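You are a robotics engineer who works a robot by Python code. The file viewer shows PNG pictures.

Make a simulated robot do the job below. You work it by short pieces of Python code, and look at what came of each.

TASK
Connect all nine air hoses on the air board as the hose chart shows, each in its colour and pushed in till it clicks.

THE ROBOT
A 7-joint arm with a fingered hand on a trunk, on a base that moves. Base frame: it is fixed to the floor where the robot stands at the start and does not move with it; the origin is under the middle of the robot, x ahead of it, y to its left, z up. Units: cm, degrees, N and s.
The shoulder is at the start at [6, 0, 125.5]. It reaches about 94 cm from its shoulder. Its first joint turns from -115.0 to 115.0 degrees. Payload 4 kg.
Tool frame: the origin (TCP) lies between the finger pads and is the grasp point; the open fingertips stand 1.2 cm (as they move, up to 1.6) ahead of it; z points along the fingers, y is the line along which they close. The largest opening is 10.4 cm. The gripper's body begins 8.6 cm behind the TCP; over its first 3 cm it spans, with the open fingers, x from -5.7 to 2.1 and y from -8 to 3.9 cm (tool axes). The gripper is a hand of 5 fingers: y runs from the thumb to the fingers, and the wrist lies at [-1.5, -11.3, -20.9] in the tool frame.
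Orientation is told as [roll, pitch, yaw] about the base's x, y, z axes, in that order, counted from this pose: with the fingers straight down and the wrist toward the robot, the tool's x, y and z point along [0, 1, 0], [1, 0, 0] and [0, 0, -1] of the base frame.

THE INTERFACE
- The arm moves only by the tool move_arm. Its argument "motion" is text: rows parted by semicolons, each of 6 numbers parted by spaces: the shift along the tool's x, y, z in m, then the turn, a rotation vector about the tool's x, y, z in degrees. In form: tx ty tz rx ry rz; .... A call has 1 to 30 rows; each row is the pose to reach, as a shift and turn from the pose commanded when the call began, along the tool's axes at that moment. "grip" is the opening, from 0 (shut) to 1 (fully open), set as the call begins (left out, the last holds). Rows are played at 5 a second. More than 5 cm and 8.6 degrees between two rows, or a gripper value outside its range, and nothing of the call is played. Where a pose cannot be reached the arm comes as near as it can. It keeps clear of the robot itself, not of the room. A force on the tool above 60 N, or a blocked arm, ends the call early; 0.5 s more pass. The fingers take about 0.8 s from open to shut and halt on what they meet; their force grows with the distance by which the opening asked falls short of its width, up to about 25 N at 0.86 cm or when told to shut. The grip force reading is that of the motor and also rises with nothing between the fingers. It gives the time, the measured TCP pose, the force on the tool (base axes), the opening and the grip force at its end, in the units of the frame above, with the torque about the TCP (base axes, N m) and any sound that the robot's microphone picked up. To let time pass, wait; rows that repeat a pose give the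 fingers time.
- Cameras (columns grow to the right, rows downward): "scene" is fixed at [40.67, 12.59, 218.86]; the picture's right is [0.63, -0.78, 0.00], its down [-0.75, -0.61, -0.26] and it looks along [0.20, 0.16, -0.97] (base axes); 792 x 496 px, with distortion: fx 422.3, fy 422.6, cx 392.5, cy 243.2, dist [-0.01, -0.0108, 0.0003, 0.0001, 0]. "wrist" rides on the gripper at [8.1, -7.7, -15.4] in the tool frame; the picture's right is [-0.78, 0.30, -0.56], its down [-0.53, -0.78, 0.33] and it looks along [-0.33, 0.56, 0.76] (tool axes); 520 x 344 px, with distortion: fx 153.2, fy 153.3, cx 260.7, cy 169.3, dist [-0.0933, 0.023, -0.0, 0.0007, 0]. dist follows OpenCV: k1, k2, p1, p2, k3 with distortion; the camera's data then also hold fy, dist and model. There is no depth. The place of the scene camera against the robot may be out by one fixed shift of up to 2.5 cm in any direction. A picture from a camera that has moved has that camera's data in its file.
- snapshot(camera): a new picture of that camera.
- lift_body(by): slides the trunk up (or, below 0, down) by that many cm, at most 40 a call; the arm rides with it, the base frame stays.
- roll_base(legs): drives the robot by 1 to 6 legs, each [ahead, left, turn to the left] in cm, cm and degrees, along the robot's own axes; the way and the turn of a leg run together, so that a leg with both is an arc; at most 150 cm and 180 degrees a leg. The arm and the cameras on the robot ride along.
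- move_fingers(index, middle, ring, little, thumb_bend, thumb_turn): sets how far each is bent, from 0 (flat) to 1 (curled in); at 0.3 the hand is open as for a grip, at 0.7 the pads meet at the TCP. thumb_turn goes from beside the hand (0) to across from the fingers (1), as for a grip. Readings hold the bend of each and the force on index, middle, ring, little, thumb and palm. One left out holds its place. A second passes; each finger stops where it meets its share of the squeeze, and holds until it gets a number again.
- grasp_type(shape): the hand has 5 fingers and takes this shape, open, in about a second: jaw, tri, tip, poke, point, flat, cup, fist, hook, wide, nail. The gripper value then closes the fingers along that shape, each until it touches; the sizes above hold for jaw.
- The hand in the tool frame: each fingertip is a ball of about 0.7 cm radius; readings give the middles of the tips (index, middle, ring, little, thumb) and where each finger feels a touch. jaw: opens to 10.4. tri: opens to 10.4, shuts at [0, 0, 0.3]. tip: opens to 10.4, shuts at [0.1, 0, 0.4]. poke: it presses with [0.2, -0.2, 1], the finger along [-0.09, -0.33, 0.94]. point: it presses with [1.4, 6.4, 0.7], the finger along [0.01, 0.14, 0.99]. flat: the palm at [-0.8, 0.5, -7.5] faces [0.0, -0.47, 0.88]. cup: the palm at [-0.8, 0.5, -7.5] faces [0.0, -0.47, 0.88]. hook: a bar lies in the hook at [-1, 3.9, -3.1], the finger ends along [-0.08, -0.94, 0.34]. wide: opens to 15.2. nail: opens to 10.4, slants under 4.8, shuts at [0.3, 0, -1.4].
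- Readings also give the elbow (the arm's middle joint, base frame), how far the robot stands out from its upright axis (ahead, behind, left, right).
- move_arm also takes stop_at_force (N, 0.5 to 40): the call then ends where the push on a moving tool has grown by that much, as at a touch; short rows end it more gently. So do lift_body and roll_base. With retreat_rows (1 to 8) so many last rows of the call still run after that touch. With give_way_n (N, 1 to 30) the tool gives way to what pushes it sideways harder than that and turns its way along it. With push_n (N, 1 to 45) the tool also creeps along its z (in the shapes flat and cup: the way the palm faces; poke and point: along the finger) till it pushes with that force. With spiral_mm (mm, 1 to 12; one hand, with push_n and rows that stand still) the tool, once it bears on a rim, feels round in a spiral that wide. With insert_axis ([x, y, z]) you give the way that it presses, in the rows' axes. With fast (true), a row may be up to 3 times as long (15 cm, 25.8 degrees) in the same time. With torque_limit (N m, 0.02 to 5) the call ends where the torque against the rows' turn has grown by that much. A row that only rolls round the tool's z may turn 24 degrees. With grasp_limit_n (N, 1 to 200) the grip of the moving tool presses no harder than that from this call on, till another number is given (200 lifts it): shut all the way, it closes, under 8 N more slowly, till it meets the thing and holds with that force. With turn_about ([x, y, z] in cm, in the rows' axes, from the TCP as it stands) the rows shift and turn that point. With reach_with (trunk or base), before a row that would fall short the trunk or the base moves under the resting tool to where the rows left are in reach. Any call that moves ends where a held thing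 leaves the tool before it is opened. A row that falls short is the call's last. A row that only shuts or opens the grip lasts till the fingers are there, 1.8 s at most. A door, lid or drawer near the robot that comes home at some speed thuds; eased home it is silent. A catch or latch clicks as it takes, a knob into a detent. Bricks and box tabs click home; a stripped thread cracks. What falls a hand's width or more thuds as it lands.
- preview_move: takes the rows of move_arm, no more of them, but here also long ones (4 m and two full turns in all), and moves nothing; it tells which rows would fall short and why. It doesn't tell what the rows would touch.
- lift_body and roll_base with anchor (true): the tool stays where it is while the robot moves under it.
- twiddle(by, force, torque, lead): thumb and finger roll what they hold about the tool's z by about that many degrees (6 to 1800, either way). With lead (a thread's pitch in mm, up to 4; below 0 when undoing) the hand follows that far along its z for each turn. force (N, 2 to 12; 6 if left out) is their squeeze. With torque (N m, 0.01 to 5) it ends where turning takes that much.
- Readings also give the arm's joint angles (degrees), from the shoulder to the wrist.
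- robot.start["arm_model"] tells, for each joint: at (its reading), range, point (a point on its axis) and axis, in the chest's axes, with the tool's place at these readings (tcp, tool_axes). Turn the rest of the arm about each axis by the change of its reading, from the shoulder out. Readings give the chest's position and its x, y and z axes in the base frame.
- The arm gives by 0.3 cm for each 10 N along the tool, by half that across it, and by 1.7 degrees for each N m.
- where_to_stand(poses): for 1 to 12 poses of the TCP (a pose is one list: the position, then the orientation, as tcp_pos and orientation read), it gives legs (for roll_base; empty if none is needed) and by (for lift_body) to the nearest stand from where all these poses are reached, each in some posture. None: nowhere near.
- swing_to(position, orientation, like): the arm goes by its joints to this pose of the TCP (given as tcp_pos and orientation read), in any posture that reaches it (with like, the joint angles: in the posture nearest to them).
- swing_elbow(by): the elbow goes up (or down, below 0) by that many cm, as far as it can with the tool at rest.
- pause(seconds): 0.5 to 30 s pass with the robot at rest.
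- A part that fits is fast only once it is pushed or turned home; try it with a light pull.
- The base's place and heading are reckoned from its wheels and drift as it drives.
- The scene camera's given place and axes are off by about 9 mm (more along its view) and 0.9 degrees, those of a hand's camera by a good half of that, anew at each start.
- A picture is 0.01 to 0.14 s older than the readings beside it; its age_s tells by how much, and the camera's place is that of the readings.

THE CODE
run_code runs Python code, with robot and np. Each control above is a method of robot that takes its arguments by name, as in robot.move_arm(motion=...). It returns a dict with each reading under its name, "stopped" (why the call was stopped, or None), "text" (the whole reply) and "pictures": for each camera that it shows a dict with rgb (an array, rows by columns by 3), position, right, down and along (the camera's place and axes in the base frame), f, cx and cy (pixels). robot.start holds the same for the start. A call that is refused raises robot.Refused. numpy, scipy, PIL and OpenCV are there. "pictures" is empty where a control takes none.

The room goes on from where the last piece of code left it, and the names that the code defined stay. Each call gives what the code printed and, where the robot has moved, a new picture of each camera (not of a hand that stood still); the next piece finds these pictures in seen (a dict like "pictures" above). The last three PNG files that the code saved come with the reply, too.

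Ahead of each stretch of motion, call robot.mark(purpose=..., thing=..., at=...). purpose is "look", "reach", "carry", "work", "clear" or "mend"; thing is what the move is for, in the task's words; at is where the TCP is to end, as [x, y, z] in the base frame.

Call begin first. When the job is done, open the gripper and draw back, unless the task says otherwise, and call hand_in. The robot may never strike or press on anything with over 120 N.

Request:
begin()

```text
The code runs in /workdir/runs/start0.
t: 0.0
tcp_pos: [42.73, -19.43, 120.9]
orientation: [-0.1, 0.0, 0.1]
contact_force: [0.4, -0.2, 0.3]
ft_torque: [0.0, -0.01, 0.01]
width: 10.37
grasp_force: 0.1
shape: jaw
bend: [0.3, 0.3, 0.3, 0.3, 0.3, 0.97]
finger forces: [0.0, 0.0, 0.0, 0.1, 0.1, 0.0]
fingertips: [[0.69, 5.72, 0.37], [-1.11, 5.89, 0.38], [-2.84, 5.98, 0.01], [-4.28, 5.73, -1.85], [-0.02, -5.89, 0.2]]
joint angles: [11.9, 5.9, -29.3, 116.8, 46.0, 37.2, -72.7]
elbow: [9.54, -0.92, 160.14]
trunk travel left (down, up): [-83.5, 15.5]
robot x, y, heading: [0.26, 0.19, -0.0]
stands out: [50.3, 27.6, 27.6, 27.6]
chest position: [0.03, 0.0, 125.55]
chest axes: [[1.0, 0.0, -0.0007], [0.0, 1.0, -0.0002], [0.0007, 0.0002, 1.0]]
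at 0 s; pictures: scene, wrist
```

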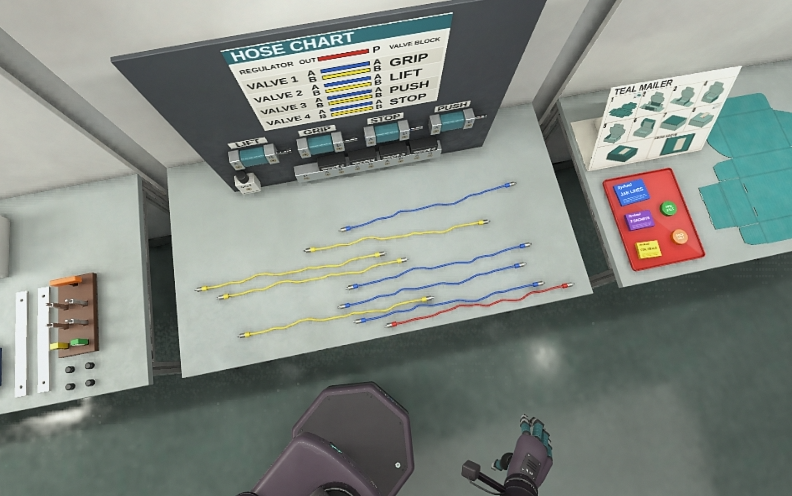

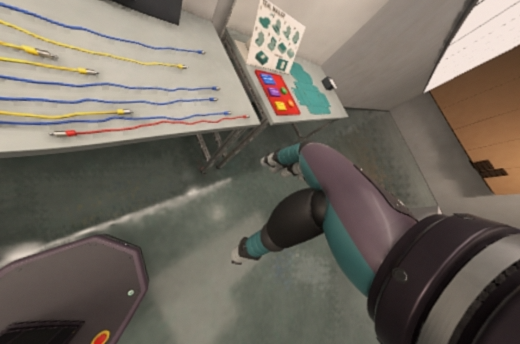

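```python
import cv2, numpy as np, os
from PIL import Image
print(os.getcwd())
for k,v in robot.start.items():
    if k!='pictures': print(k, v)
for k,p in robot.start['pictures'].items():
    print(k,{a:(b if a!='rgb' else b.shape) for a,b in p.items()})
im=robot.start['pictures']['scene']['rgb']
def crop(im,x0,y0,x1,y1,s,name):
    c=cv2.resize(np.ascontiguousarray(im[y0:y1,x0:x1]),None,fx=s,fy=s,interpolation=cv2.INTER_CUBIC)
    Image.fromarray(c).save(name)
crop(im,200,0,520,210,5,'a.png')
crop(im,170,160,600,360,4,'b.png')
print([m for m in dir(robot) if not m.startswith('_')])
```

```text
/workdir/runs/start0
stopped None
text t: 0.0
tcp_pos: [42.73, -19.43, 120.9]
orientation: [-0.1, 0.0, 0.1]
contact_force: [0.4, -0.2, 0.3]
ft_torque: [0.0, -0.01, 0.01]
width: 10.37
grasp_force: 0.1
shape: jaw
bend: [0.3, 0.3, 0.3, 0.3, 0.3, 0.97]
finger forces: [0.0, 0.0, 0.0, 0.1, 0.1, 0.0]
fingertips: [[0.69, 5.72, 0.37], [-1.11, 5.89, 0.38], [-2.84, 5.98, 0.01], [-4.28, 5.73, -1.85], [-0.02, -5.89, 0.2]]
joint angles: [11.9, 5.9, -29.3, 116.8, 46.0, 37.2, -72.7]
elbow: [9.54, -0.92, 160.14]
trunk travel left (down, up): [-83.5, 15.5]
robot x, y, heading: [0.26, 0.19, -0.0]
stands out: [50.3, 27.6, 27.6, 27.6]
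chest position: [0.03, 0.0, 125.55]
chest axes: [[1.0, 0.0, -0.0007], [0.0, 1.0, -0.0002], [0.0007, 0.0002, 1.0]]
t 0.0
tcp_pos [42.73, -19.43, 120.9]
orientation [-0.1, 0.0, 0.1]
contact_force [0.4, -0.2, 0.3]
ft_torque [0.0, -0.01, 0.01]
width 10.37
grasp_force 0.1
shape jaw
bend [0.3, 0.3, 0.3, 0.3, 0.3, 0.97]
finger forces [0.0, 0.0, 0.0, 0.1, 0.1, 0.0]
fingertips [[0.69, 5.72, 0.37], [-1.11, 5.89, 0.38], [-2.84, 5.98, 0.01], [-4.28, 5.73, -1.85], [-0.02, -5.89, 0.2]]
joint angles [11.9, 5.9, -29.3, 116.8, 46.0, 37.2, -72.7]
elbow [9.54, -0.92, 160.14]
trunk travel left (down, up) [-83.5, 15.5]
robot x, y, heading [0.26, 0.19, -0.0]
stands out [50.3, 27.6, 27.6, 27.6]
chest position [0.03, 0.0, 125.55]
chest axes [[1.0, 0.0, -0.0007], [0.0, 1.0, -0.0002], [0.0007, 0.0002, 1.0]]
arm_model {'at': [11.86, 5.88, -29.31, 116.79, 45.97, 37.21, -72.72], 'range': [[-112.0, 112.0], [-18.0, 155.0], [-147.0, 147.0], [2.0, 152.0], [-164.0, 164.0], [-115.0, 115.0], [-172.0, 172.0]], 'point': [[5.92, -0.02, -9.98], [5.91, -0.02, 0.02], [6.95, -0.25, 10.46], [9.39, -0.77, 34.83], [16.37, -7.23, 28.92], [31.2, -20.97, 16.37], [35.42, -20.97, 10.78]], 'axis': [[0.0007, 0.0002, -1.0], [0.2055, 0.9787, 0.0003], [0.0995, -0.0212, 0.9948], [0.6558, 0.7533, -0.0495], [0.6232, -0.5773, -0.5276], [0.7622, 0.2969, 0.5753], [0.6024, 0.0002, -0.7982]], 'slides': [False, False, False, False, False, False, False], 'tcp': [42.56, -19.47, -4.55], 'tool_axes': [[-0.0001, 1.0, 0.0002], [1.0, 0.0001, 0.0008], [0.0008, 0.0002, -1.0]]}
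scene {'position': array([ 40.67,  12.59, 218.86]), 'right': array([ 0.6292, -0.7773,  0.    ]), 'down': array([-0.7503, -0.6074, -0.2609]), 'along': array([ 0.2028,  0.1641, -0.9654]), 'f': 422.3, 'cx': 392.5, 'cy': 243.2, 'fy': 422.6, 'dist': array([-0.01  , -0.0108,  0.0003,  0.0001,  0.    ]), 'model': 'radial', 'age_s': 0.095, 'rgb': (496, 792, 3)}
wrist {'position': array([ 34.98, -11.19, 136.41]), 'right': array([ 0.2951, -0.7763,  0.557 ]), 'down': array([-0.7777, -0.5338, -0.3319]), 'along': array([ 0.555 , -0.3353, -0.7613]), 'f': 153.2, 'cx': 260.7, 'cy': 169.3, 'fy': 153.3, 'dist': array([-0.0933,  0.023 , -0.    ,  0.0007,  0.    ]), 'model': 'radial', 'age_s': 0.093, 'rgb': (344, 520, 3)}
['Refused', 'start']
at 0 s; pictures: a.png, b.png
```

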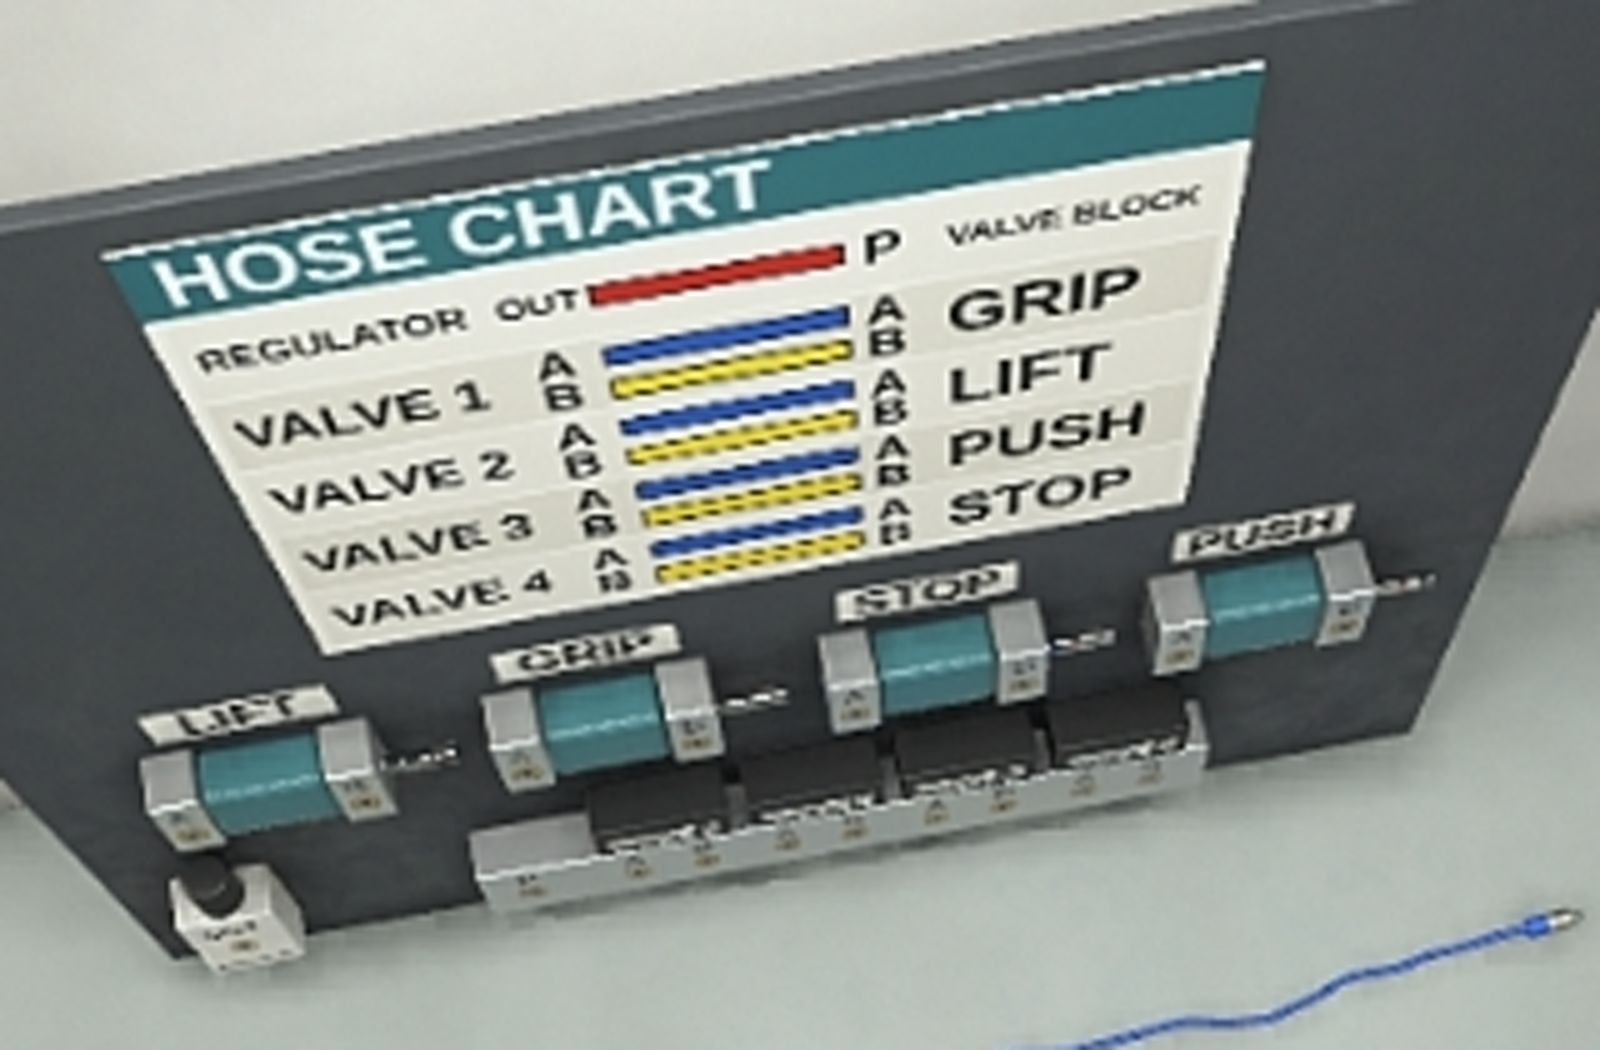

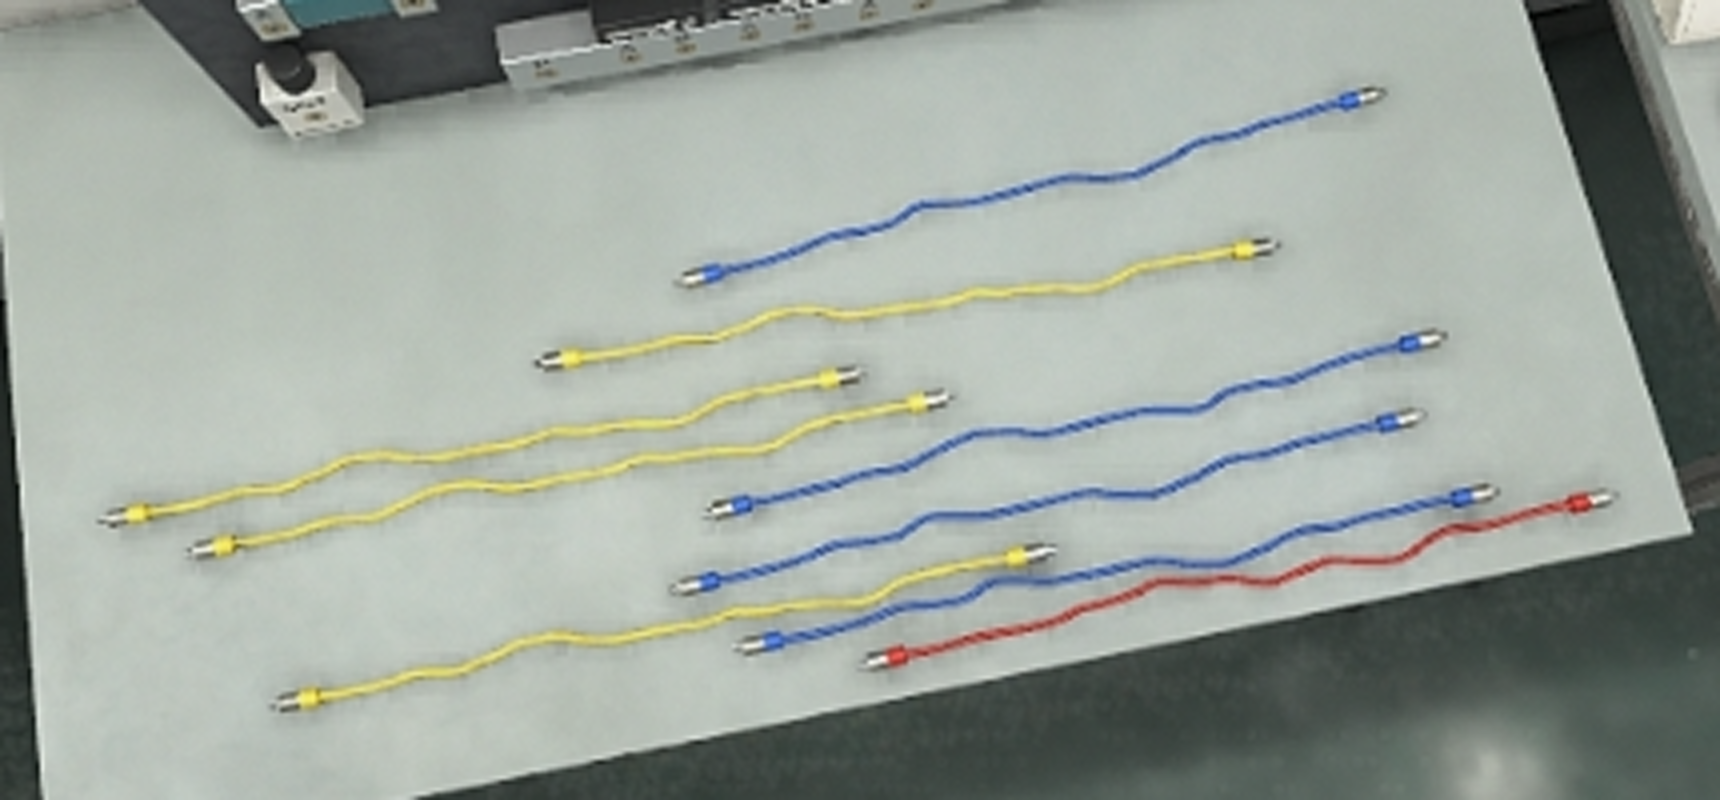

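```python
S0=robot.start['pictures']['scene']; W0=robot.start['pictures']['wrist']
crop(W0['rgb'],0,0,280,180,6,'a.png')
def K(p): return np.array([[p['f'],0,p['cx']],[0,p.get('fy',p['f']),p['cy']],[0,0,1.]])
def Rc(p): return np.array([p['right'],p['down'],p['along']],float).T
def ray(p,u,v):
    x=cv2.undistortPointsIter(np.array([[[u,v]]],float),K(p),np.array(p['dist'],float),None,None,(cv2.TERM_CRITERIA_COUNT|cv2.TERM_CRITERIA_EPS,100,1e-10))[0,0]
    d=Rc(p)@np.array([x[0],x[1],1.]); return np.array(p['position'],float), d/np.linalg.norm(d)
def proj(p,X):
    X=np.atleast_2d(np.array(X,float)); c=(X-np.array(p['position']))@Rc(p)
    return cv2.projectPoints(c,np.zeros(3),np.zeros(3),K(p),np.array(p['dist'],float))[0][:,0]
def onz(p,u,v,z):
    o,d=ray(p,u,v); return o+d*(z-o[2])/d[2]
def onplane(p,u,v,P0,n):
    o,d=ray(p,u,v); return o+d*((np.array(P0)-o)@n)/(d@n)
def tri(rays):
    A=np.zeros((3,3));b=np.zeros(3)
    for o,d in rays:
        M=np.eye(3)-np.outer(d,d);A+=M;b+=M@o
    X=np.linalg.solve(A,b)
    return X,[float(np.linalg.norm(np.cross(X-o,d))) for o,d in rays]
np.set_printoptions(precision=2,suppress=True,linewidth=160)
```

```text
at 0 s; pictures: a.png
```

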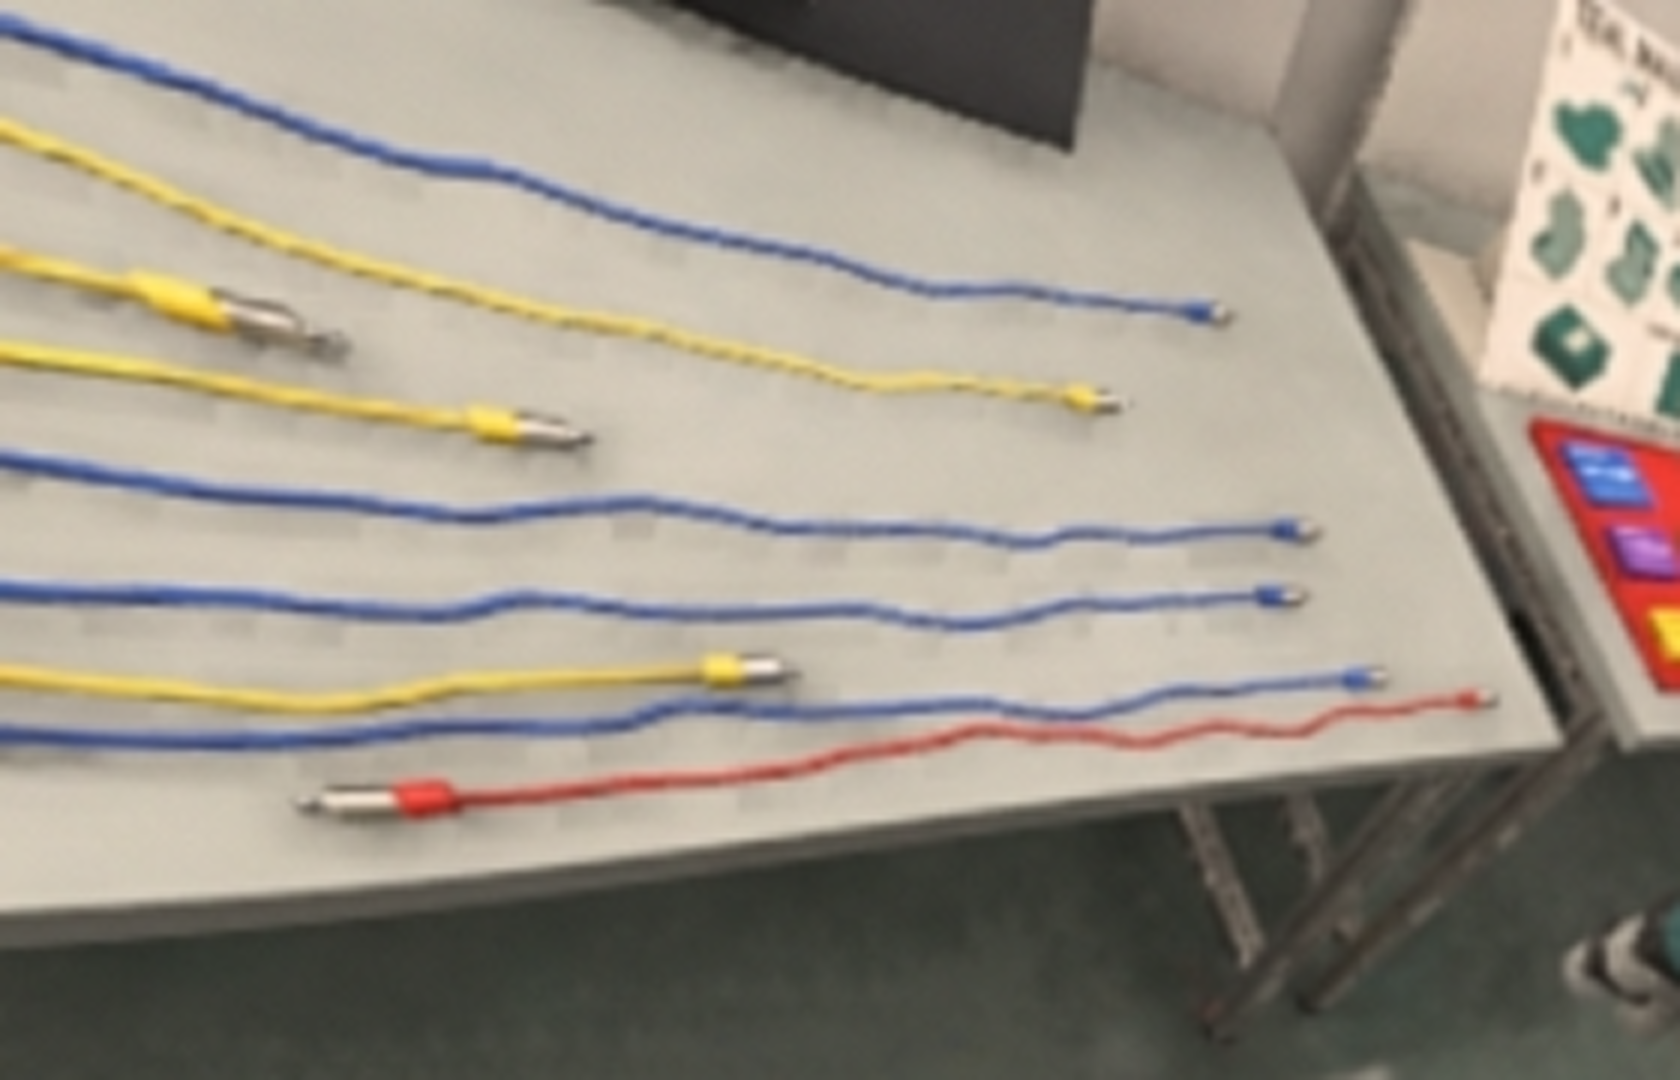

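```python
def sb(x,y): return (170+(x+.5)/4-.5,160+(y+.5)/4-.5)
def sa(x,y): return (200+(x+.5)/5-.5,(y+.5)/5-.5)
def wa(x,y): return ((x+.5)/6-.5,(y+.5)/6-.5)
pairs={'B1R':((1350,100),(1198,312)),'Y1R':((1245,249),(1080,399)),'Y2R':((829,378),(180,300)),'Y3R':((917,402),(493,425)),
'B2R':((1410,343),(1285,529)),'B3R':((1388,423),(1270,597)),'Y4R':((1020,556),(722,670)),'B4R':((1462,496),(1356,679)),'RL':((897,656),(425,799)),'RR':((1578,502),(1470,698)),
'tabcorner':((1692,533),(1565,742))}
for k,(a,b) in pairs.items():
    print(k,*tri([ray(S0,*sb(*a)),ray(W0,*wa(*b))]))
print('boardcorner',*tri([ray(S0,*sa(1412,732)),ray(W0,*wa(1072,151))]))
```

```text
B1R [108.43  18.3   86.53] [0.49303344754903305, 0.49303344754903666]
Y1R [92.11 17.53 86.3 ] [0.6189478098787619, 0.6189478098787702]
Y2R [61.63 36.9  87.2 ] [0.7926575117149922, 0.7926575117150102]
Y3R [64.65 30.27 86.88] [0.7584073082327909, 0.7584073082327992]
B2R [94.34  2.2  86.2 ] [0.3213843371261617, 0.32138433712616377]
B3R [87.87 -0.25 85.86] [0.2889794872355646, 0.28897948723557265]
Y4R [60.19 16.34 86.46] [0.7567114766052745, 0.7567114766052828]
B4R [86.9  -8.32 85.39] [0.2436677101642277, 0.24366771016423608]
RL [48.   18.83 86.57] [0.7948181883476699, 0.7948181883476705]
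RR [ 92.19 -15.86  85.97] [0.06467637425524919, 0.06467637425523948]
tabcorner [ 96.15 -24.54  85.17] [0.024825832927800197, 0.024825832927808048]
boardcorner [114.64  33.43  86.49] [0.6701532360910609, 0.6701532360910889]
at 0 s; pictures: none, as the robot has not moved
```

```python
zt=85.5
for n,uv in {'tabFR':(592.5,293),'tabFL':(182,377),'tabBL':(167,167),'tabBR':(533,102),'boardL':sa(175,958),'boardR':sa(1412,732)}.items():
    print(n,onz(S0,*uv,zt))
ends={'B1':((711,273),(1350,100)),'Y1':((570,357),(1245,249)),'Y2':((137,514),(829,378)),'Y3':((225,545),(917,402)),'B2':((737,505),(1410,343)),'B3':((707,583),(1388,423)),'Y4':((308,697),(1020,556)),'B4':((771,641),(1462,496)),'R':((897,656),(1578,502))}
for k,(a,b) in ends.items():
    A=onz(S0,*sb(*a),zt+.7);B=onz(S0,*sb(*b),zt+.7); print(k,A,B,np.linalg.norm(A-B),np.degrees(np.arctan2(*(B-A)[[1,0]])))
bl=onz(S0,*sa(175,958),zt); br=onz(S0,*sa(1412,732),zt)
eu=(br-bl)/np.linalg.norm(br-bl); en=np.cross([0,0,1],eu); print(eu,en,np.linalg.norm(br-bl))
for n,uv in {'topL':(111,58),'topR':(548,0),'chartBL':sa(327,655),'chartBR':sa(1187,500),'chartTL':sa(103,255),'chartTR':sa(1265,62)}.items():
    X=onplane(S0,*uv,bl,en); print(n,X,(X-bl)@eu)
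ports={'OUT':(244,944),'P':(532,889),'1A':(638,870),'1B':(707,858),'2A':(788,843),'2B':(855,831),'3A':(935,815),'3B':(1003,803),'4A':(1083,789),'4B':(1150,777),
'LA':(192,835),'LB':(366,801),'GA':(528,772),'GB':(699,742),'SA':(855,714),'SB':(1022,684),'PA':(1180,655),'PB':(1344,626)}
for d in (3,4,5):
  print(d)
  for n,uv in ports.items():
    X=onplane(S0,*sa(*uv),bl-en*d,en); print(n,X,round((X-bl)@eu,1),end=' | ')
  print()
crop(S0['rgb'],220,130,340,200,12,'a.png');crop(S0['rgb'],340,95,490,185,10,'b.png')
```

```text
tabFR [ 95.96 -24.46  85.5 ]
tabFL [-3.98 58.42 85.5 ]
tabBL [ 40.85 112.98  85.5 ]
tabBR [141.56  29.05  85.5 ]
boardL [49.19 88.36 85.5 ]
boardR [115.66  33.08  85.5 ]
B1 [63.26 49.95 86.2 ] [108.9  17.9  86.2] 55.767438001331804 -35.07732846669479
Y1 [50.65 54.21 86.2 ] [92.55 17.05 86.2 ] 55.999828072668144 -41.56415911497313
Y2 [19.44 72.36 86.2 ] [62.52 36.77 86.2 ] 55.88359397981822 -39.57097203353928
Y3 [22.11 65.18 86.2 ] [65.45 30.   86.2 ] 55.82148551816033 -39.06813849020063
B2 [49.96 35.85 86.2 ] [94.5   1.91 86.2 ] 55.99339702667964 -37.307163135522806
B3 [43.79 33.69 86.2 ] [87.89 -0.48 86.2 ] 55.783469004926154 -37.7691484307037
Y4 [17.78 51.89 86.2 ] [60.88 15.95 86.2 ] 56.1128313747692 -39.8286548201984
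B4 [43.52 26.91 86.2 ] [86.71 -8.43 86.2 ] 55.80893493651502 -39.287357360911614
R [48.78 18.6  86.2 ] [ 92.12 -15.88  86.2 ] 55.38159098603634 -38.49985709975946
[ 0.77 -0.64  0.  ] [ 0.64  0.77 -0.  ] 86.46266114047526
topL [ 49.45  88.15 151.83] 0.33650526298249955
topR [116.45  32.42 148.06] 87.48424586187232
chartBL [ 64.55  75.59 118.36] 19.974323377010272
chartBR [100.61  45.59 118.7 ] 66.8869697576772
chartTL [ 64.54  75.59 148.89] 19.97223884494851
chartTR [100.7   45.52 148.89] 66.9961276233835
3
OUT [52.28 81.89 91.97] 6.5 | P [66.78 69.83 92.27] 25.4 | 1A [72.13 65.38 92.21] 32.3 | 1B [75.62 62.48 92.12] 36.9 | 2A [79.74 59.05 92.15] 42.2 | 2B [83.16 56.2  92.12] 46.7 | 3A [87.27 52.79 92.32] 52.0 | 3B [90.76 49.88 92.27] 56.6 | 4A [94.9  46.45 92.18] 61.9 | 4B [98.37 43.56 92.16] 66.5 | LA [ 53.85  80.58 107.29] 8.6 | LB [ 61.68  74.07 107.57] 18.7 | GA [ 68.94  68.03 107.53] 28.2 | GB [ 76.66  61.62 107.44] 38.2 | SA [ 83.76  55.71 107.43] 47.5 | SB [ 91.43  49.33 107.44] 57.4 | PA [ 98.74  43.25 107.53] 66.9 | PB [106.39  36.88 107.5 ] 76.9 | 
4
OUT [52.09 80.75 94.06] 7.1 | P [66.35 68.88 94.36] 25.7 | 1A [71.61 64.51 94.3 ] 32.5 | 1B [75.04 61.66 94.21] 37.0 | 2A [79.1  58.28 94.24] 42.2 | 2B [82.46 55.48 94.2 ] 46.6 | 3A [86.5  52.13 94.41] 51.9 | 3B [89.94 49.27 94.35] 56.3 | 4A [94.   45.89 94.27] 61.6 | 4B [97.42 43.05 94.24] 66.1 | LA [ 53.63  79.46 109.13] 9.1 | LB [ 61.33  73.06 109.4 ] 19.1 | GA [ 68.47  67.12 109.37] 28.4 | GB [ 76.06  60.81 109.27] 38.3 | SA [ 83.05  55.   109.27] 47.4 | SB [ 90.59  48.72 109.27] 57.2 | PA [ 97.78  42.75 109.36] 66.5 | PB [105.31  36.48 109.34] 76.3 | 
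5
OUT [51.9  79.61 96.15] 7.7 | P [65.92 67.94 96.44] 25.9 | 1A [71.09 63.64 96.38] 32.6 | 1B [74.47 60.84 96.3 ] 37.0 | 2A [78.46 57.52 96.32] 42.2 | 2B [81.76 54.77 96.29] 46.5 | 3A [85.73 51.46 96.49] 51.7 | 3B [89.11 48.65 96.44] 56.1 | 4A [93.11 45.33 96.36] 61.3 | 4B [96.47 42.54 96.33] 65.7 | LA [ 53.41  78.34 110.97] 9.7 | LB [ 60.99  72.05 111.24] 19.5 | GA [ 68.01  66.21 111.2 ] 28.6 | GB [ 75.47  60.   111.11] 38.3 | SA [ 82.34  54.29 111.1 ] 47.3 | SB [ 89.76  48.12 111.11] 56.9 | PA [ 96.82  42.24 111.2 ] 66.1 | PB [104.23  36.08 111.17] 75.7 |
at 0 s; pictures: a.png, b.png
```

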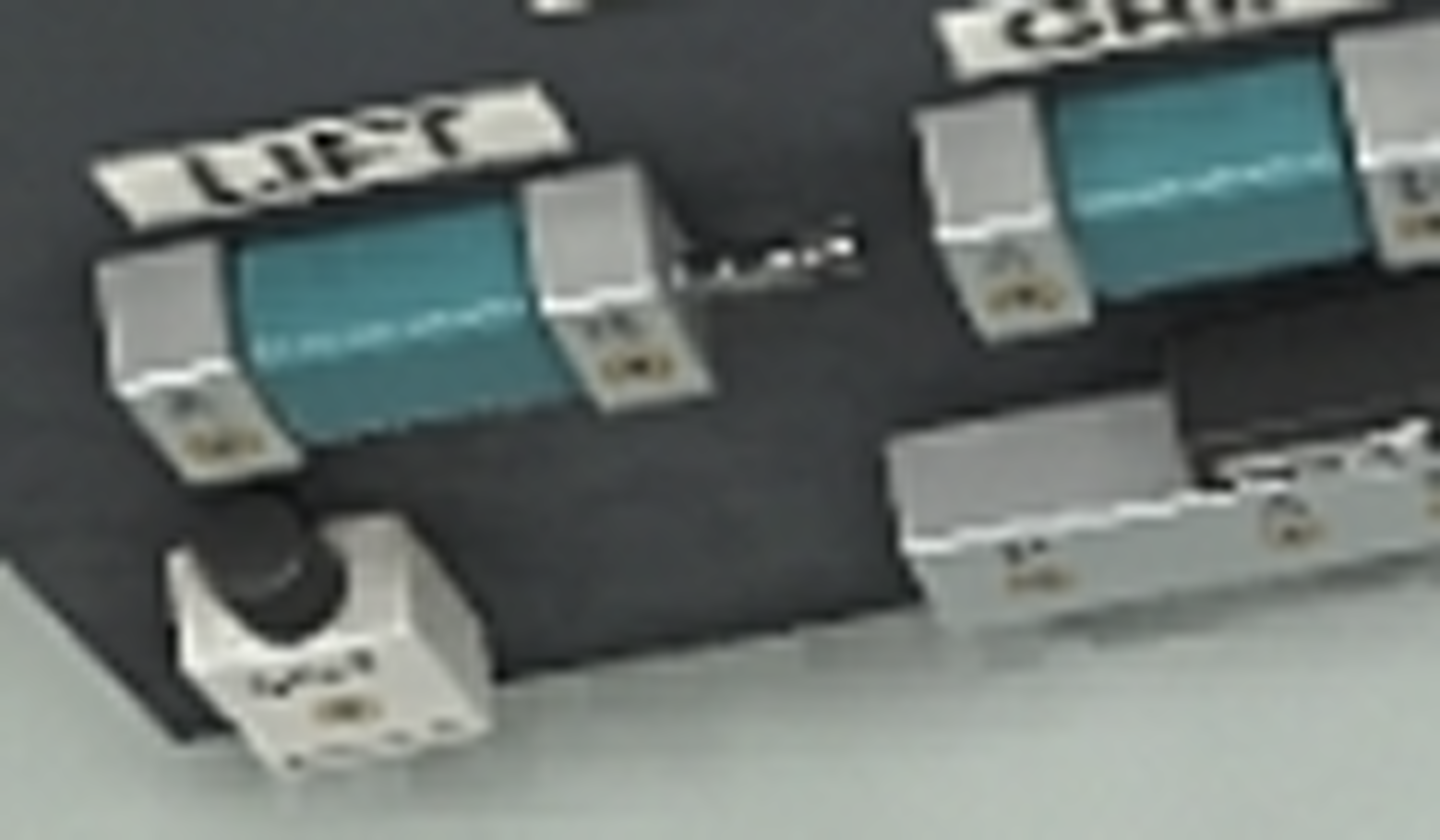

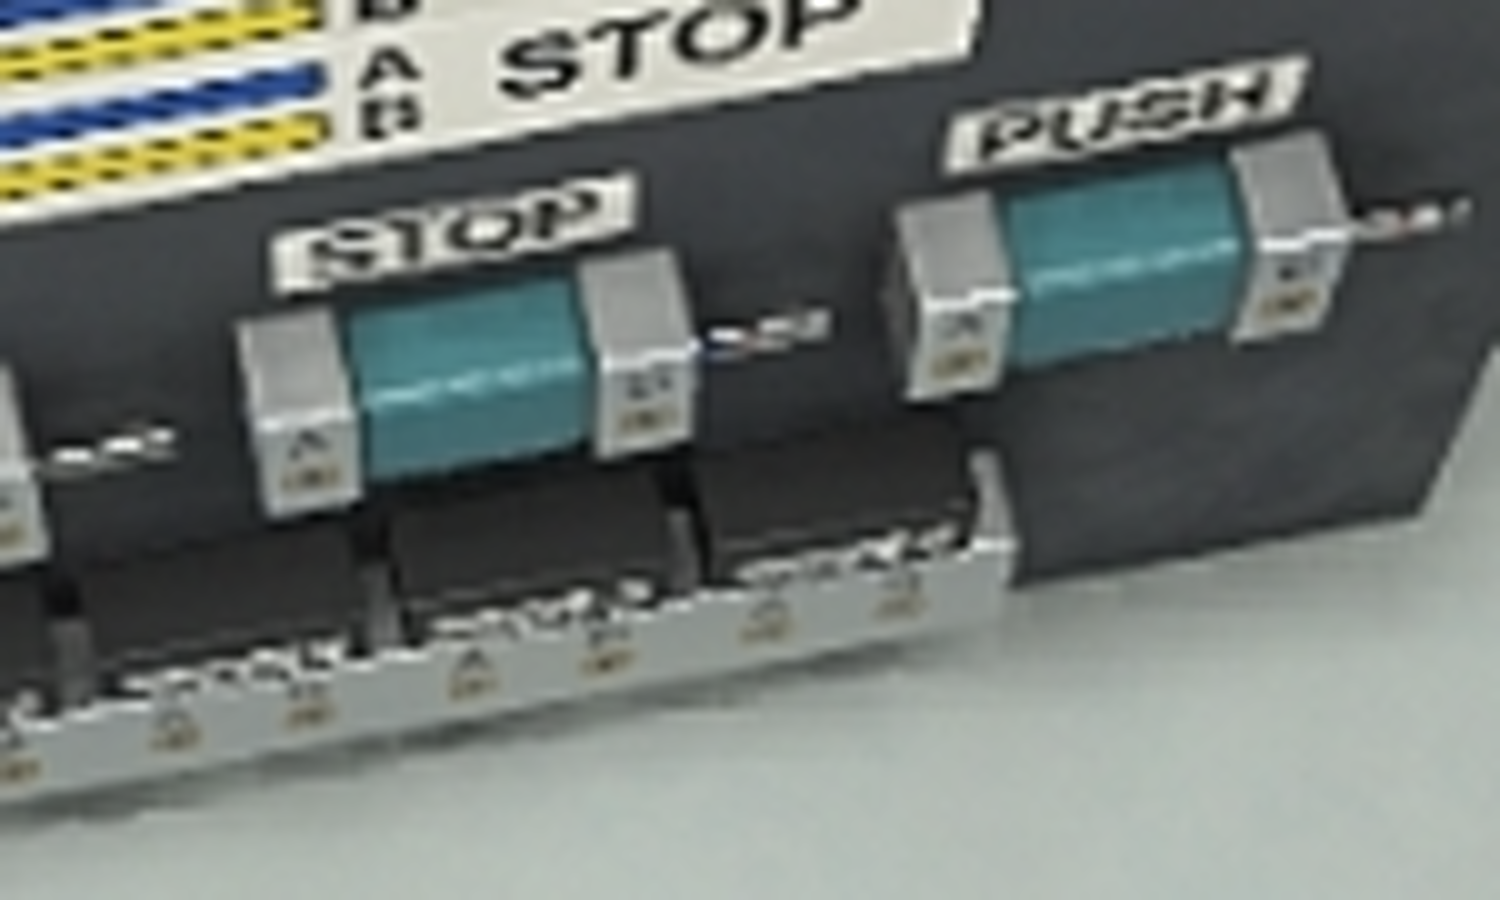

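```python
crop(S0['rgb'],230,360,570,496,5,'a.png');crop(W0['rgb'],0,0,520,344,3,'b.png')
for uv in [(295,805),(325,800),(397,799),(455,799),(425,782),(425,818),(360,787),(360,815)]:
    print(onz(W0,*wa(*uv),86.4))
for uv in [(345,347),(305,328),(222,312),(135,284)]:
    print(onz(W0,*wa(*uv),86.4))
```

```text
[44.9  21.14 86.4 ]
[45.53 20.83 86.4 ]
[46.77 19.66 86.4 ]
[47.83 18.58 86.4 ]
[47.89 19.68 86.4 ]
[46.6  18.57 86.4 ]
[46.56 20.66 86.4 ]
[45.59 19.82 86.4 ]
[63.53 35.47 86.4 ]
[63.28 36.42 86.4 ]
[61.82 37.4  86.4 ]
[60.88 38.6  86.4 ]
at 0 s; pictures: a.png, b.png
```

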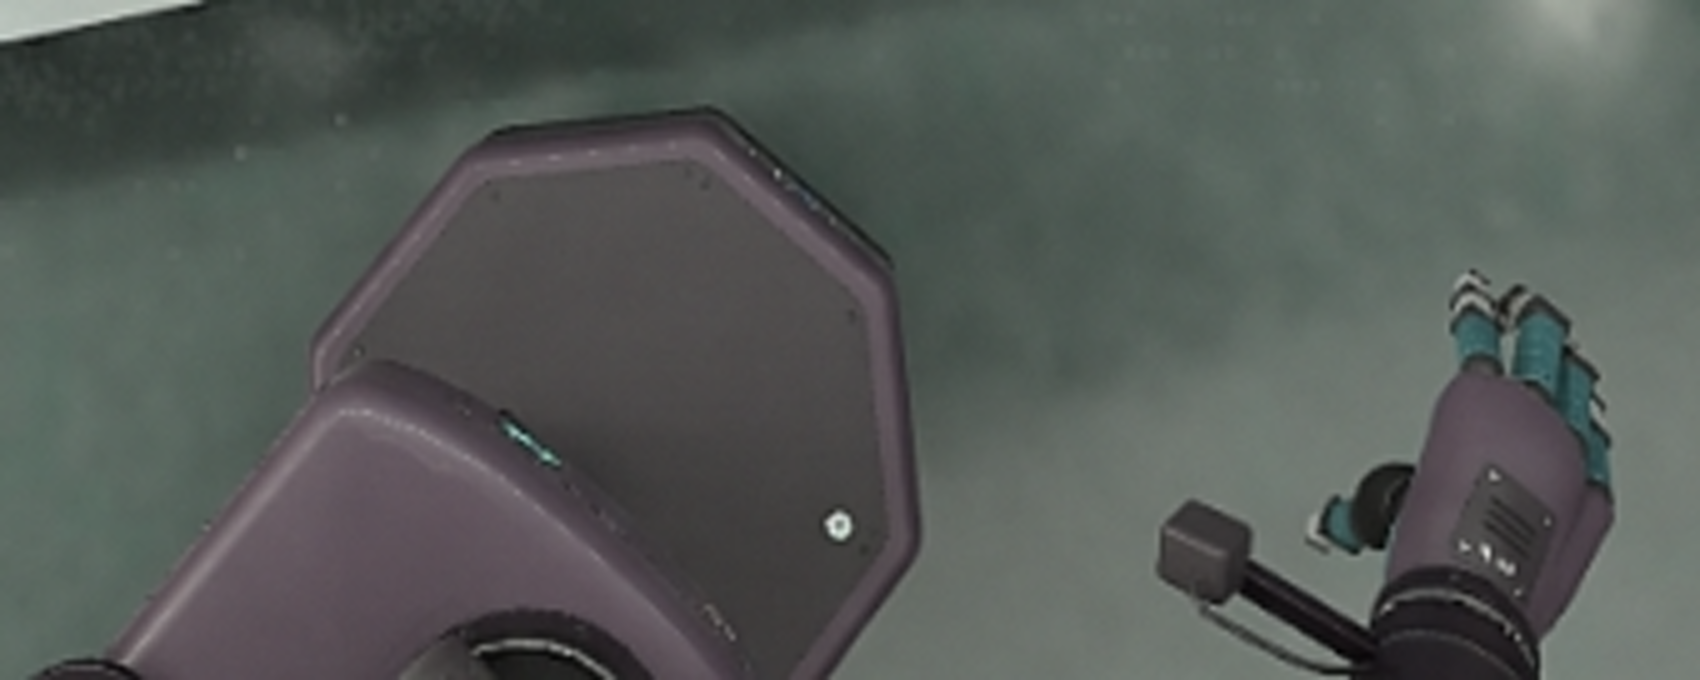

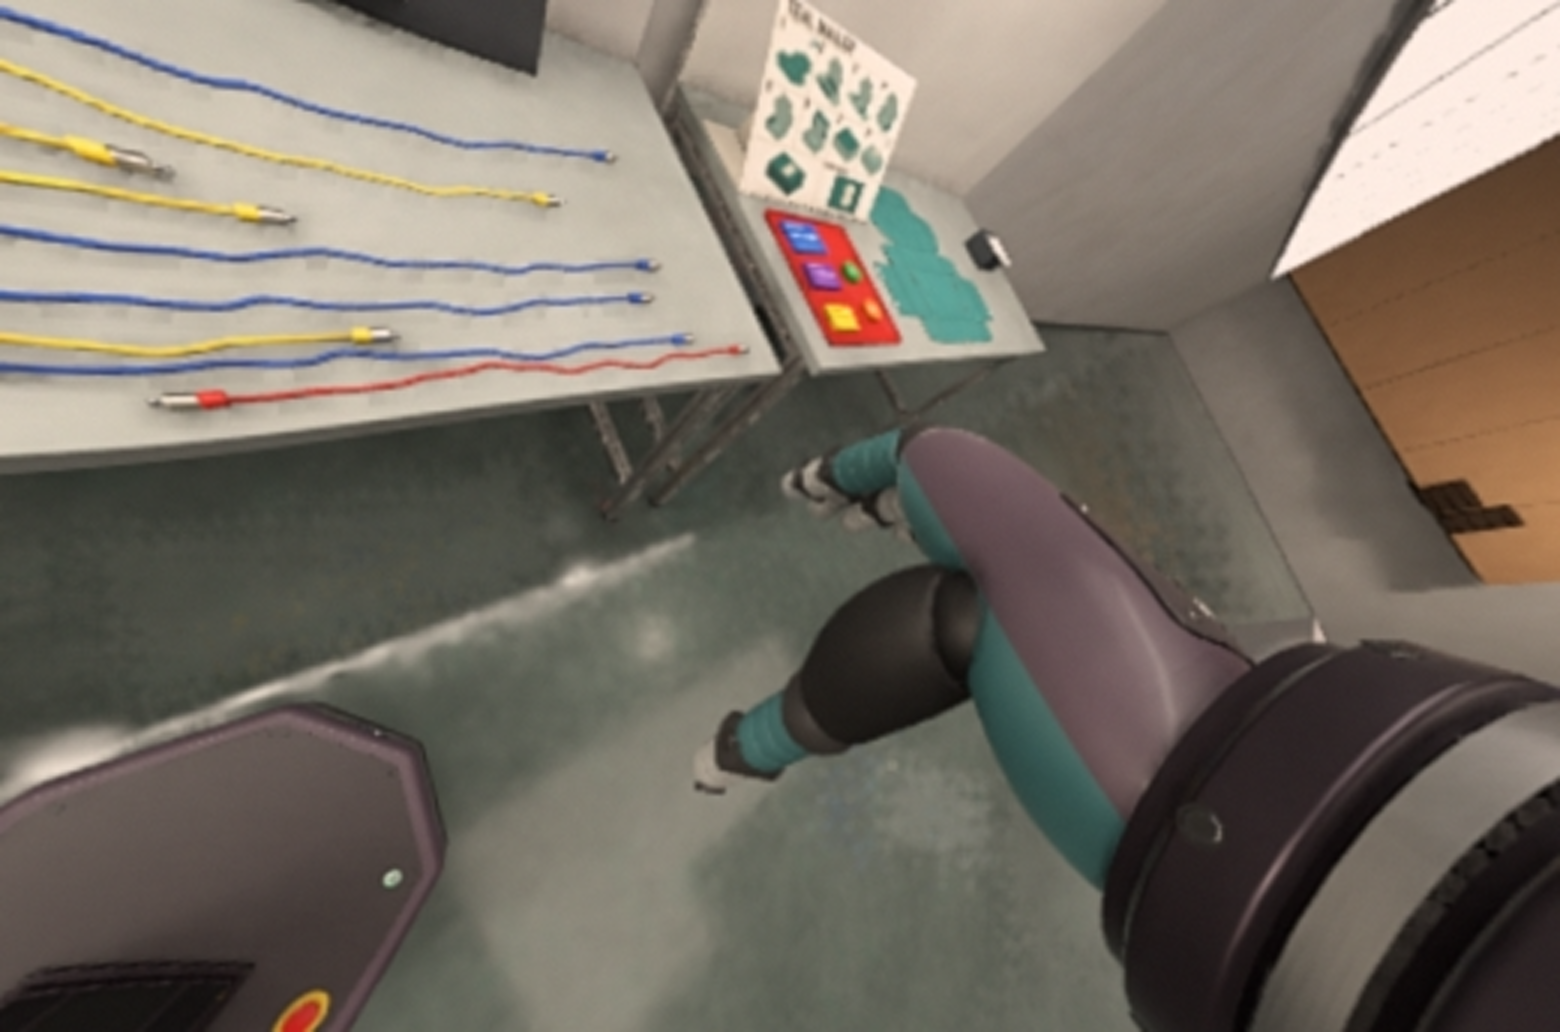

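```python
from scipy.spatial.transform import Rotation as Rot
from scipy.optimize import least_squares
for z in (105,112,118):
    print(z,[onz(S0,230+x/5,360+y/5,z) for x,y in [(380,362),(520,420),(700,600),(740,680),(130,650)]])
print('base',[onz(S0,230+x/5,360+y/5,25) for x,y in [(710,110),(890,265),(920,540),(490,130),(310,350)]])
R0=np.array([[0,1,0],[1,0,0],[0,0,-1.]]).T
def R_of(o): return Rot.from_euler('xyz',o,degrees=True).as_matrix()@R0
def o_of(R): return Rot.from_matrix(R@R0.T).as_euler('xyz',degrees=True)
AM=robot.start['arm_model']
_at=np.array(AM['at']);_pt=np.array(AM['point']);_ax=np.array(AM['axis']);_ax/=np.linalg.norm(_ax,axis=1)[:,None]
_tR=np.array(AM['tool_axes']).T;_tp=np.array(AM['tcp']);QL=np.array(AM['range'])
def rod(a,t):
    Kk=np.array([[0,-a[2],a[1]],[a[2],0,-a[0]],[-a[1],a[0],0]]);return np.eye(3)+np.sin(t)*Kk+(1-np.cos(t))*Kk@Kk
def fk(q):
    R=np.eye(3);t=np.zeros(3);pts=[];axs=[]
    for i in range(7):
        pts.append(R@_pt[i]+t);axs.append(R@_ax[i])
        Ri=rod(_ax[i],np.radians(q[i]-_at[i]));t=R@(_pt[i]-Ri@_pt[i])+t;R=R@Ri
    return R@_tp+t,R@_tR,np.array(pts),np.array(axs)
def ik(p,R,q0,it=60,null=0.0):
    q=np.array(q0,float)
    for k in range(it):
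        pp,RR,pts,axs=fk(q)
        e=np.r_[(p-pp)/30,Rot.from_matrix(R@RR.T).as_rotvec()]
        if np.linalg.norm(e)<1e-4: break
        J=np.vstack([np.cross(axs,pp-pts).T/30,axs.T])
        if np.linalg.norm(e)>.4: e=e*.4/np.linalg.norm(e)
        dq=J.T@np.linalg.solve(J@J.T+1e-3*np.eye(6),e)
        q=np.clip(q+np.degrees(dq),QL[:,0],QL[:,1])
    pp,RR,pts,axs=fk(q)
    return q,np.linalg.norm(p-pp),np.degrees(np.linalg.norm(Rot.from_matrix(R@RR.T).as_rotvec()))
print(fk(_at)[2], np.linalg.norm(_pt[3]-_pt[1]),np.linalg.norm(_pt[5]-_pt[3]))
UP=np.array([0,0,1.])
BO=np.array([bl[0],bl[1],0]); BR=np.array([eu,en,UP]).T
def b2w(x): return BO+BR@np.array(x,float)
def w2b(x): return BR.T@(np.array(x,float)-BO)
def Rgrasp(az,t,roll=0):
    # board frame; az: nose direction, degrees left of +n
    a=np.array([-np.sin(np.radians(az)),np.cos(np.radians(az)),0]);t=np.radians(t)
    x=np.cos(t)*a+np.sin(t)*UP;z=np.sin(t)*a-np.cos(t)*UP
    return rod(a,np.radians(roll))@np.array([x,np.cross(z,x),z]).T
for k,(a,b) in ends.items(): print(k,w2b(onz(S0,*sb(*a),zt+.7)),w2b(onz(S0,*sb(*b),zt+.7)))
print(w2b([0,0,0]),np.degrees(np.arctan2(en[1],en[0])))
```

```text
105 [array([ 12.98,  17.97, 105.  ]), array([ 15.37,  10.78, 105.  ]), array([ 14.78,  -1.33, 105.  ]), array([ 13.3 ,  -5.07, 105.  ]), array([ -4.4,  18.7, 105. ])]
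112 [array([ 14.68,  17.64, 112.  ]), array([ 16.93,  10.89, 112.  ]), array([ 16.37,  -0.47, 112.  ]), array([ 14.98,  -3.98, 112.  ]), array([ -1.63,  18.33, 112.  ])]
118 [array([ 16.14,  17.35, 118.  ]), array([ 18.26,  10.99, 118.  ]), array([ 17.73,   0.26, 118.  ]), array([ 16.42,  -3.05, 118.  ]), array([  0.75,  18.01, 118.  ])]
base [array([26.94, 12.99, 25.  ]), array([26.9 , -7.13, 25.  ]), array([ 11.62, -22.47,  25.  ]), array([13.57, 26.85, 25.  ]), array([-9.54, 27.01, 25.  ])]
[[  5.92  -0.02  -9.98]
 [  5.91  -0.02   0.02]
 [  6.95  -0.25  10.46]
 [  9.39  -0.77  34.83]
 [ 16.37  -7.23  28.92]
 [ 31.2  -20.97  16.37]
 [ 35.42 -20.97  10.78]] 34.99155612429947 34.99268066324728
B1 [ 35.38 -20.54  86.2 ] [ 90.96 -15.99  86.2 ]
Y1 [ 22.97 -25.32  86.2 ] [ 78.94 -27.1   86.2 ]
Y2 [-12.64 -31.32  86.2 ] [ 43.24 -31.14  86.2 ]
Y3 [ -6.   -35.14  86.2 ] [ 49.82 -34.48  86.2 ]
B2 [ 34.18 -39.88  86.2 ] [ 90.12 -37.5   86.2 ]
B3 [ 30.81 -45.48  86.2 ] [ 86.56 -43.56  86.2 ]
Y4 [ -0.82 -48.13  86.2 ] [ 55.29 -48.2   86.2 ]
B4 [ 34.93 -50.87  86.2 ] [ 90.74 -50.42  86.2 ]
R [ 44.29 -53.9   86.2 ] [ 99.66 -52.7   86.2 ]
[ 18.68 -99.39   0.  ] 50.25056536944729
at 0 s; pictures: none, as the robot has not moved
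```

```python
def to_chest(pb,Rb,st):
    # st: (u,n,chest z), robot facing the board
    C=np.array([[0,1,0],[-1,0,0],[0,0,1.]]).T
    return C.T@(np.array(pb,float)-np.array(st,float)),C.T@Rb
def follow(q,p0,R0_,p1,R1,N=12):
    worst=0
    rv=Rot.from_matrix(R1@R0_.T).as_rotvec()
    for s in np.linspace(0,1,N+1)[1:]:
        q,ep,er=ik(p0+(p1-p0)*s,Rot.from_rotvec(rv*s).as_matrix()@R0_,q); worst=max(worst,ep)
    return q,worst
for st in [(34,-85,125.5),(34,-85,135)]:
    print(st)
    q=_at.copy();p,R=fk(q)[:2]
    for name,pb,az in [('B1L',(35.4,-20.5,86.5),90),('2A',(42,-8,96),0),('Y2R',(43,-31,86.5),-90),('4B',(66,-8,96),0),('B4L',(35,-51,86.5),90),('OUT',(7,-8,96),0),('B2R',(85,-35,86.5),-110),('PB',(76,-8,111),0),('Y2L',(0,-35,86.5),120),('LA',(9,-8,111),0)]:
        p1,R1=to_chest(pb,Rgrasp(az,33),st)
        q,w=follow(q,p,R,p1,R1);p,R=p1,R1
        print(name,q.round(0),round(w,2),'elbow',fk(q)[2][3].round(0))
```

```text
(34, -85, 125.5)
B1L [ 16.  75.  -1.  79. 101.  38. -97.] 0.0 elbow [38. -9.  9.]
2A [-23.  78. -39.  62. 164. -27. -46.] 0.0 elbow [37. 13.  7.]
Y2R [ -7.  86.  -8.  49. 164. -87.  22.] 0.0 elbow [41.  4.  2.]
4B [ 15.  77. -10.  51. 125. -23. -47.] 0.0 elbow [39. -9.  8.]
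B4L [-36. 113. -48. 127. 164. 113. -93.] 0.0 elbow [ 32.  19. -13.]
OUT [-32. 105. -19.   2. 150. -85. -39.] 9.26 elbow [35. 18. -9.]
B2R [  44.  123.  -26.    2.  163. -115.  -12.] 28.48 elbow [ 27. -20. -19.]
PB [ 25.  69.  -9.  39. 155. -32. -87.] 25.1 elbow [ 36. -14.  13.]
Y2L [ -20.   72.    4.   90.  121.   34. -114.] 0.0 elbow [37. 11. 11.]
LA [-37.  80. -33.  21. 164. -78. -44.] 0.0 elbow [33. 21.  6.]
(34, -85, 135)
B1L [  16.   90.   -0.   66.  104.   37. -100.] 0.0 elbow [ 39. -10.   0.]
2A [-21.  91. -40.  53. 164. -26. -39.] 0.15 elbow [39. 13. -1.]
Y2R [ -6. 103.  -7.  31. 164. -89.  22.] 0.0 elbow [40.  3. -8.]
4B [ 14.  91. -16.  40. 128. -21. -43.] 0.0 elbow [40. -8. -0.]
B4L [ -25.  113.  -37.  113.  162.  102. -107.] 0.83 elbow [ 35.  14. -14.]
OUT [ -36.  100.  147.    2.  164.   68. -172.] 17.19 elbow [34. 20. -6.]
B2R [  23.   95.  147.    2.  164.   82. -172.] 35.22 elbow [ 38. -14.  -3.]
PB [ 22.  79. -20.  37. 164. -25. -85.] 30.64 elbow [ 38. -13.   7.]
Y2L [ -26.   87.   -4.   78.  126.   40. -113.] 0.0 elbow [37. 15.  2.]
LA [-36.  89. -33.  17. 164. -75. -39.] 0.24 elbow [34. 21.  1.]
at 0 s; pictures: none, as the robot has not moved
```

```python
import pickle,time
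LOG=[]; PICS=[]
def brief(r):
    ks=['t','stopped','tcp_pos','orientation','contact_force','ft_torque','width','grasp_force','finger forces','joint angles']
    s=' | '.join(f"{k}={r.get(k)}" for k in ks if k in r)
    extra=[k for k in r if k not in robot.start and k not in ('pictures','text')]
    print(s,{k:r[k] for k in extra})
    print('   board tcp',w2b(r['tcp_pos']))
last=robot.start
def rec(r,show=True):
    global last
    last=r; LOG.append(r)
    if show: brief(r)
    return r
def leg_to(u,n,head=None):
    x,y,h=last['robot x, y, heading']
    T=b2w([u,n,0]); H=np.degrees(np.arctan2(en[1],en[0])) if head is None else head
    d=T[:2]-[x,y]; th=np.radians(H-h); a=np.radians(h)+th/2
    dl=np.array([[np.cos(a),np.sin(a)],[-np.sin(a),np.cos(a)]])@d
    if abs(th)>1e-3: dl*= (th/2)/np.sin(th/2)
    return [float(dl[0]),float(dl[1]),float(H-h)]
leg=leg_to(33,-85);print(leg)
robot.mark(purpose='reach',thing='first blue hose',at=[float(v) for v in b2w([52.4,-42.3,120.9])])
r=rec(robot.roll_base(legs=[leg]));print(r['text']);print(w2b(r['robot x, y, heading'][:2]+[0]))
```

```text
[19.406515266294637, -7.14037144754512, 50.25056536944729]
t=2.8 | stopped=None | tcp_pos=[62.07, 23.02, 120.83] | orientation=[0.0, 0.1, 51.1] | contact_force=[0.8, -1.1, 0.0] | ft_torque=[-0.02, 0.0, -0.03] | width=10.37 | grasp_force=0.0 | finger forces=[0.1, 0.1, 0.0, 0.0, 0.0, 0.0] | joint angles=[11.9, 5.9, -29.3, 116.8, 45.9, 37.2, -72.7] {}
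   board tcp [ 51.69 -42.   120.83]
t: 2.8
tcp_pos: [62.07, 23.02, 120.83]
orientation: [0.0, 0.1, 51.1]
contact_force: [0.8, -1.1, 0.0]
ft_torque: [-0.02, 0.0, -0.03]
width: 10.37
grasp_force: 0.0
shape: jaw
bend: [0.3, 0.3, 0.3, 0.3, 0.3, 0.97]
finger forces: [0.1, 0.1, 0.0, 0.0, 0.0, 0.0]
fingertips: [[0.69, 5.72, 0.37], [-1.11, 5.89, 0.38], [-2.84, 5.98, 0.01], [-4.28, 5.73, -1.85], [-0.02, -5.89, 0.2]]
joint angles: [11.9, 5.9, -29.3, 116.8, 45.9, 37.2, -72.7]
elbow: [26.61, 9.0, 160.21]
trunk travel left (down, up): [-83.5, 15.5]
robot x, y, heading: [20.2, 1.83, 51.1]
stands out: [50.3, 27.6, 27.6, 27.6]
chest position: [20.16, 1.95, 125.49]
chest axes: [[0.6276, 0.7785, -0.0005], [-0.7785, 0.6276, -0.0003], [0.0, 0.0006, 1.0]]
[ 33.04 -85.07   0.  ]
at 3 s; pictures: scene, wrist
```

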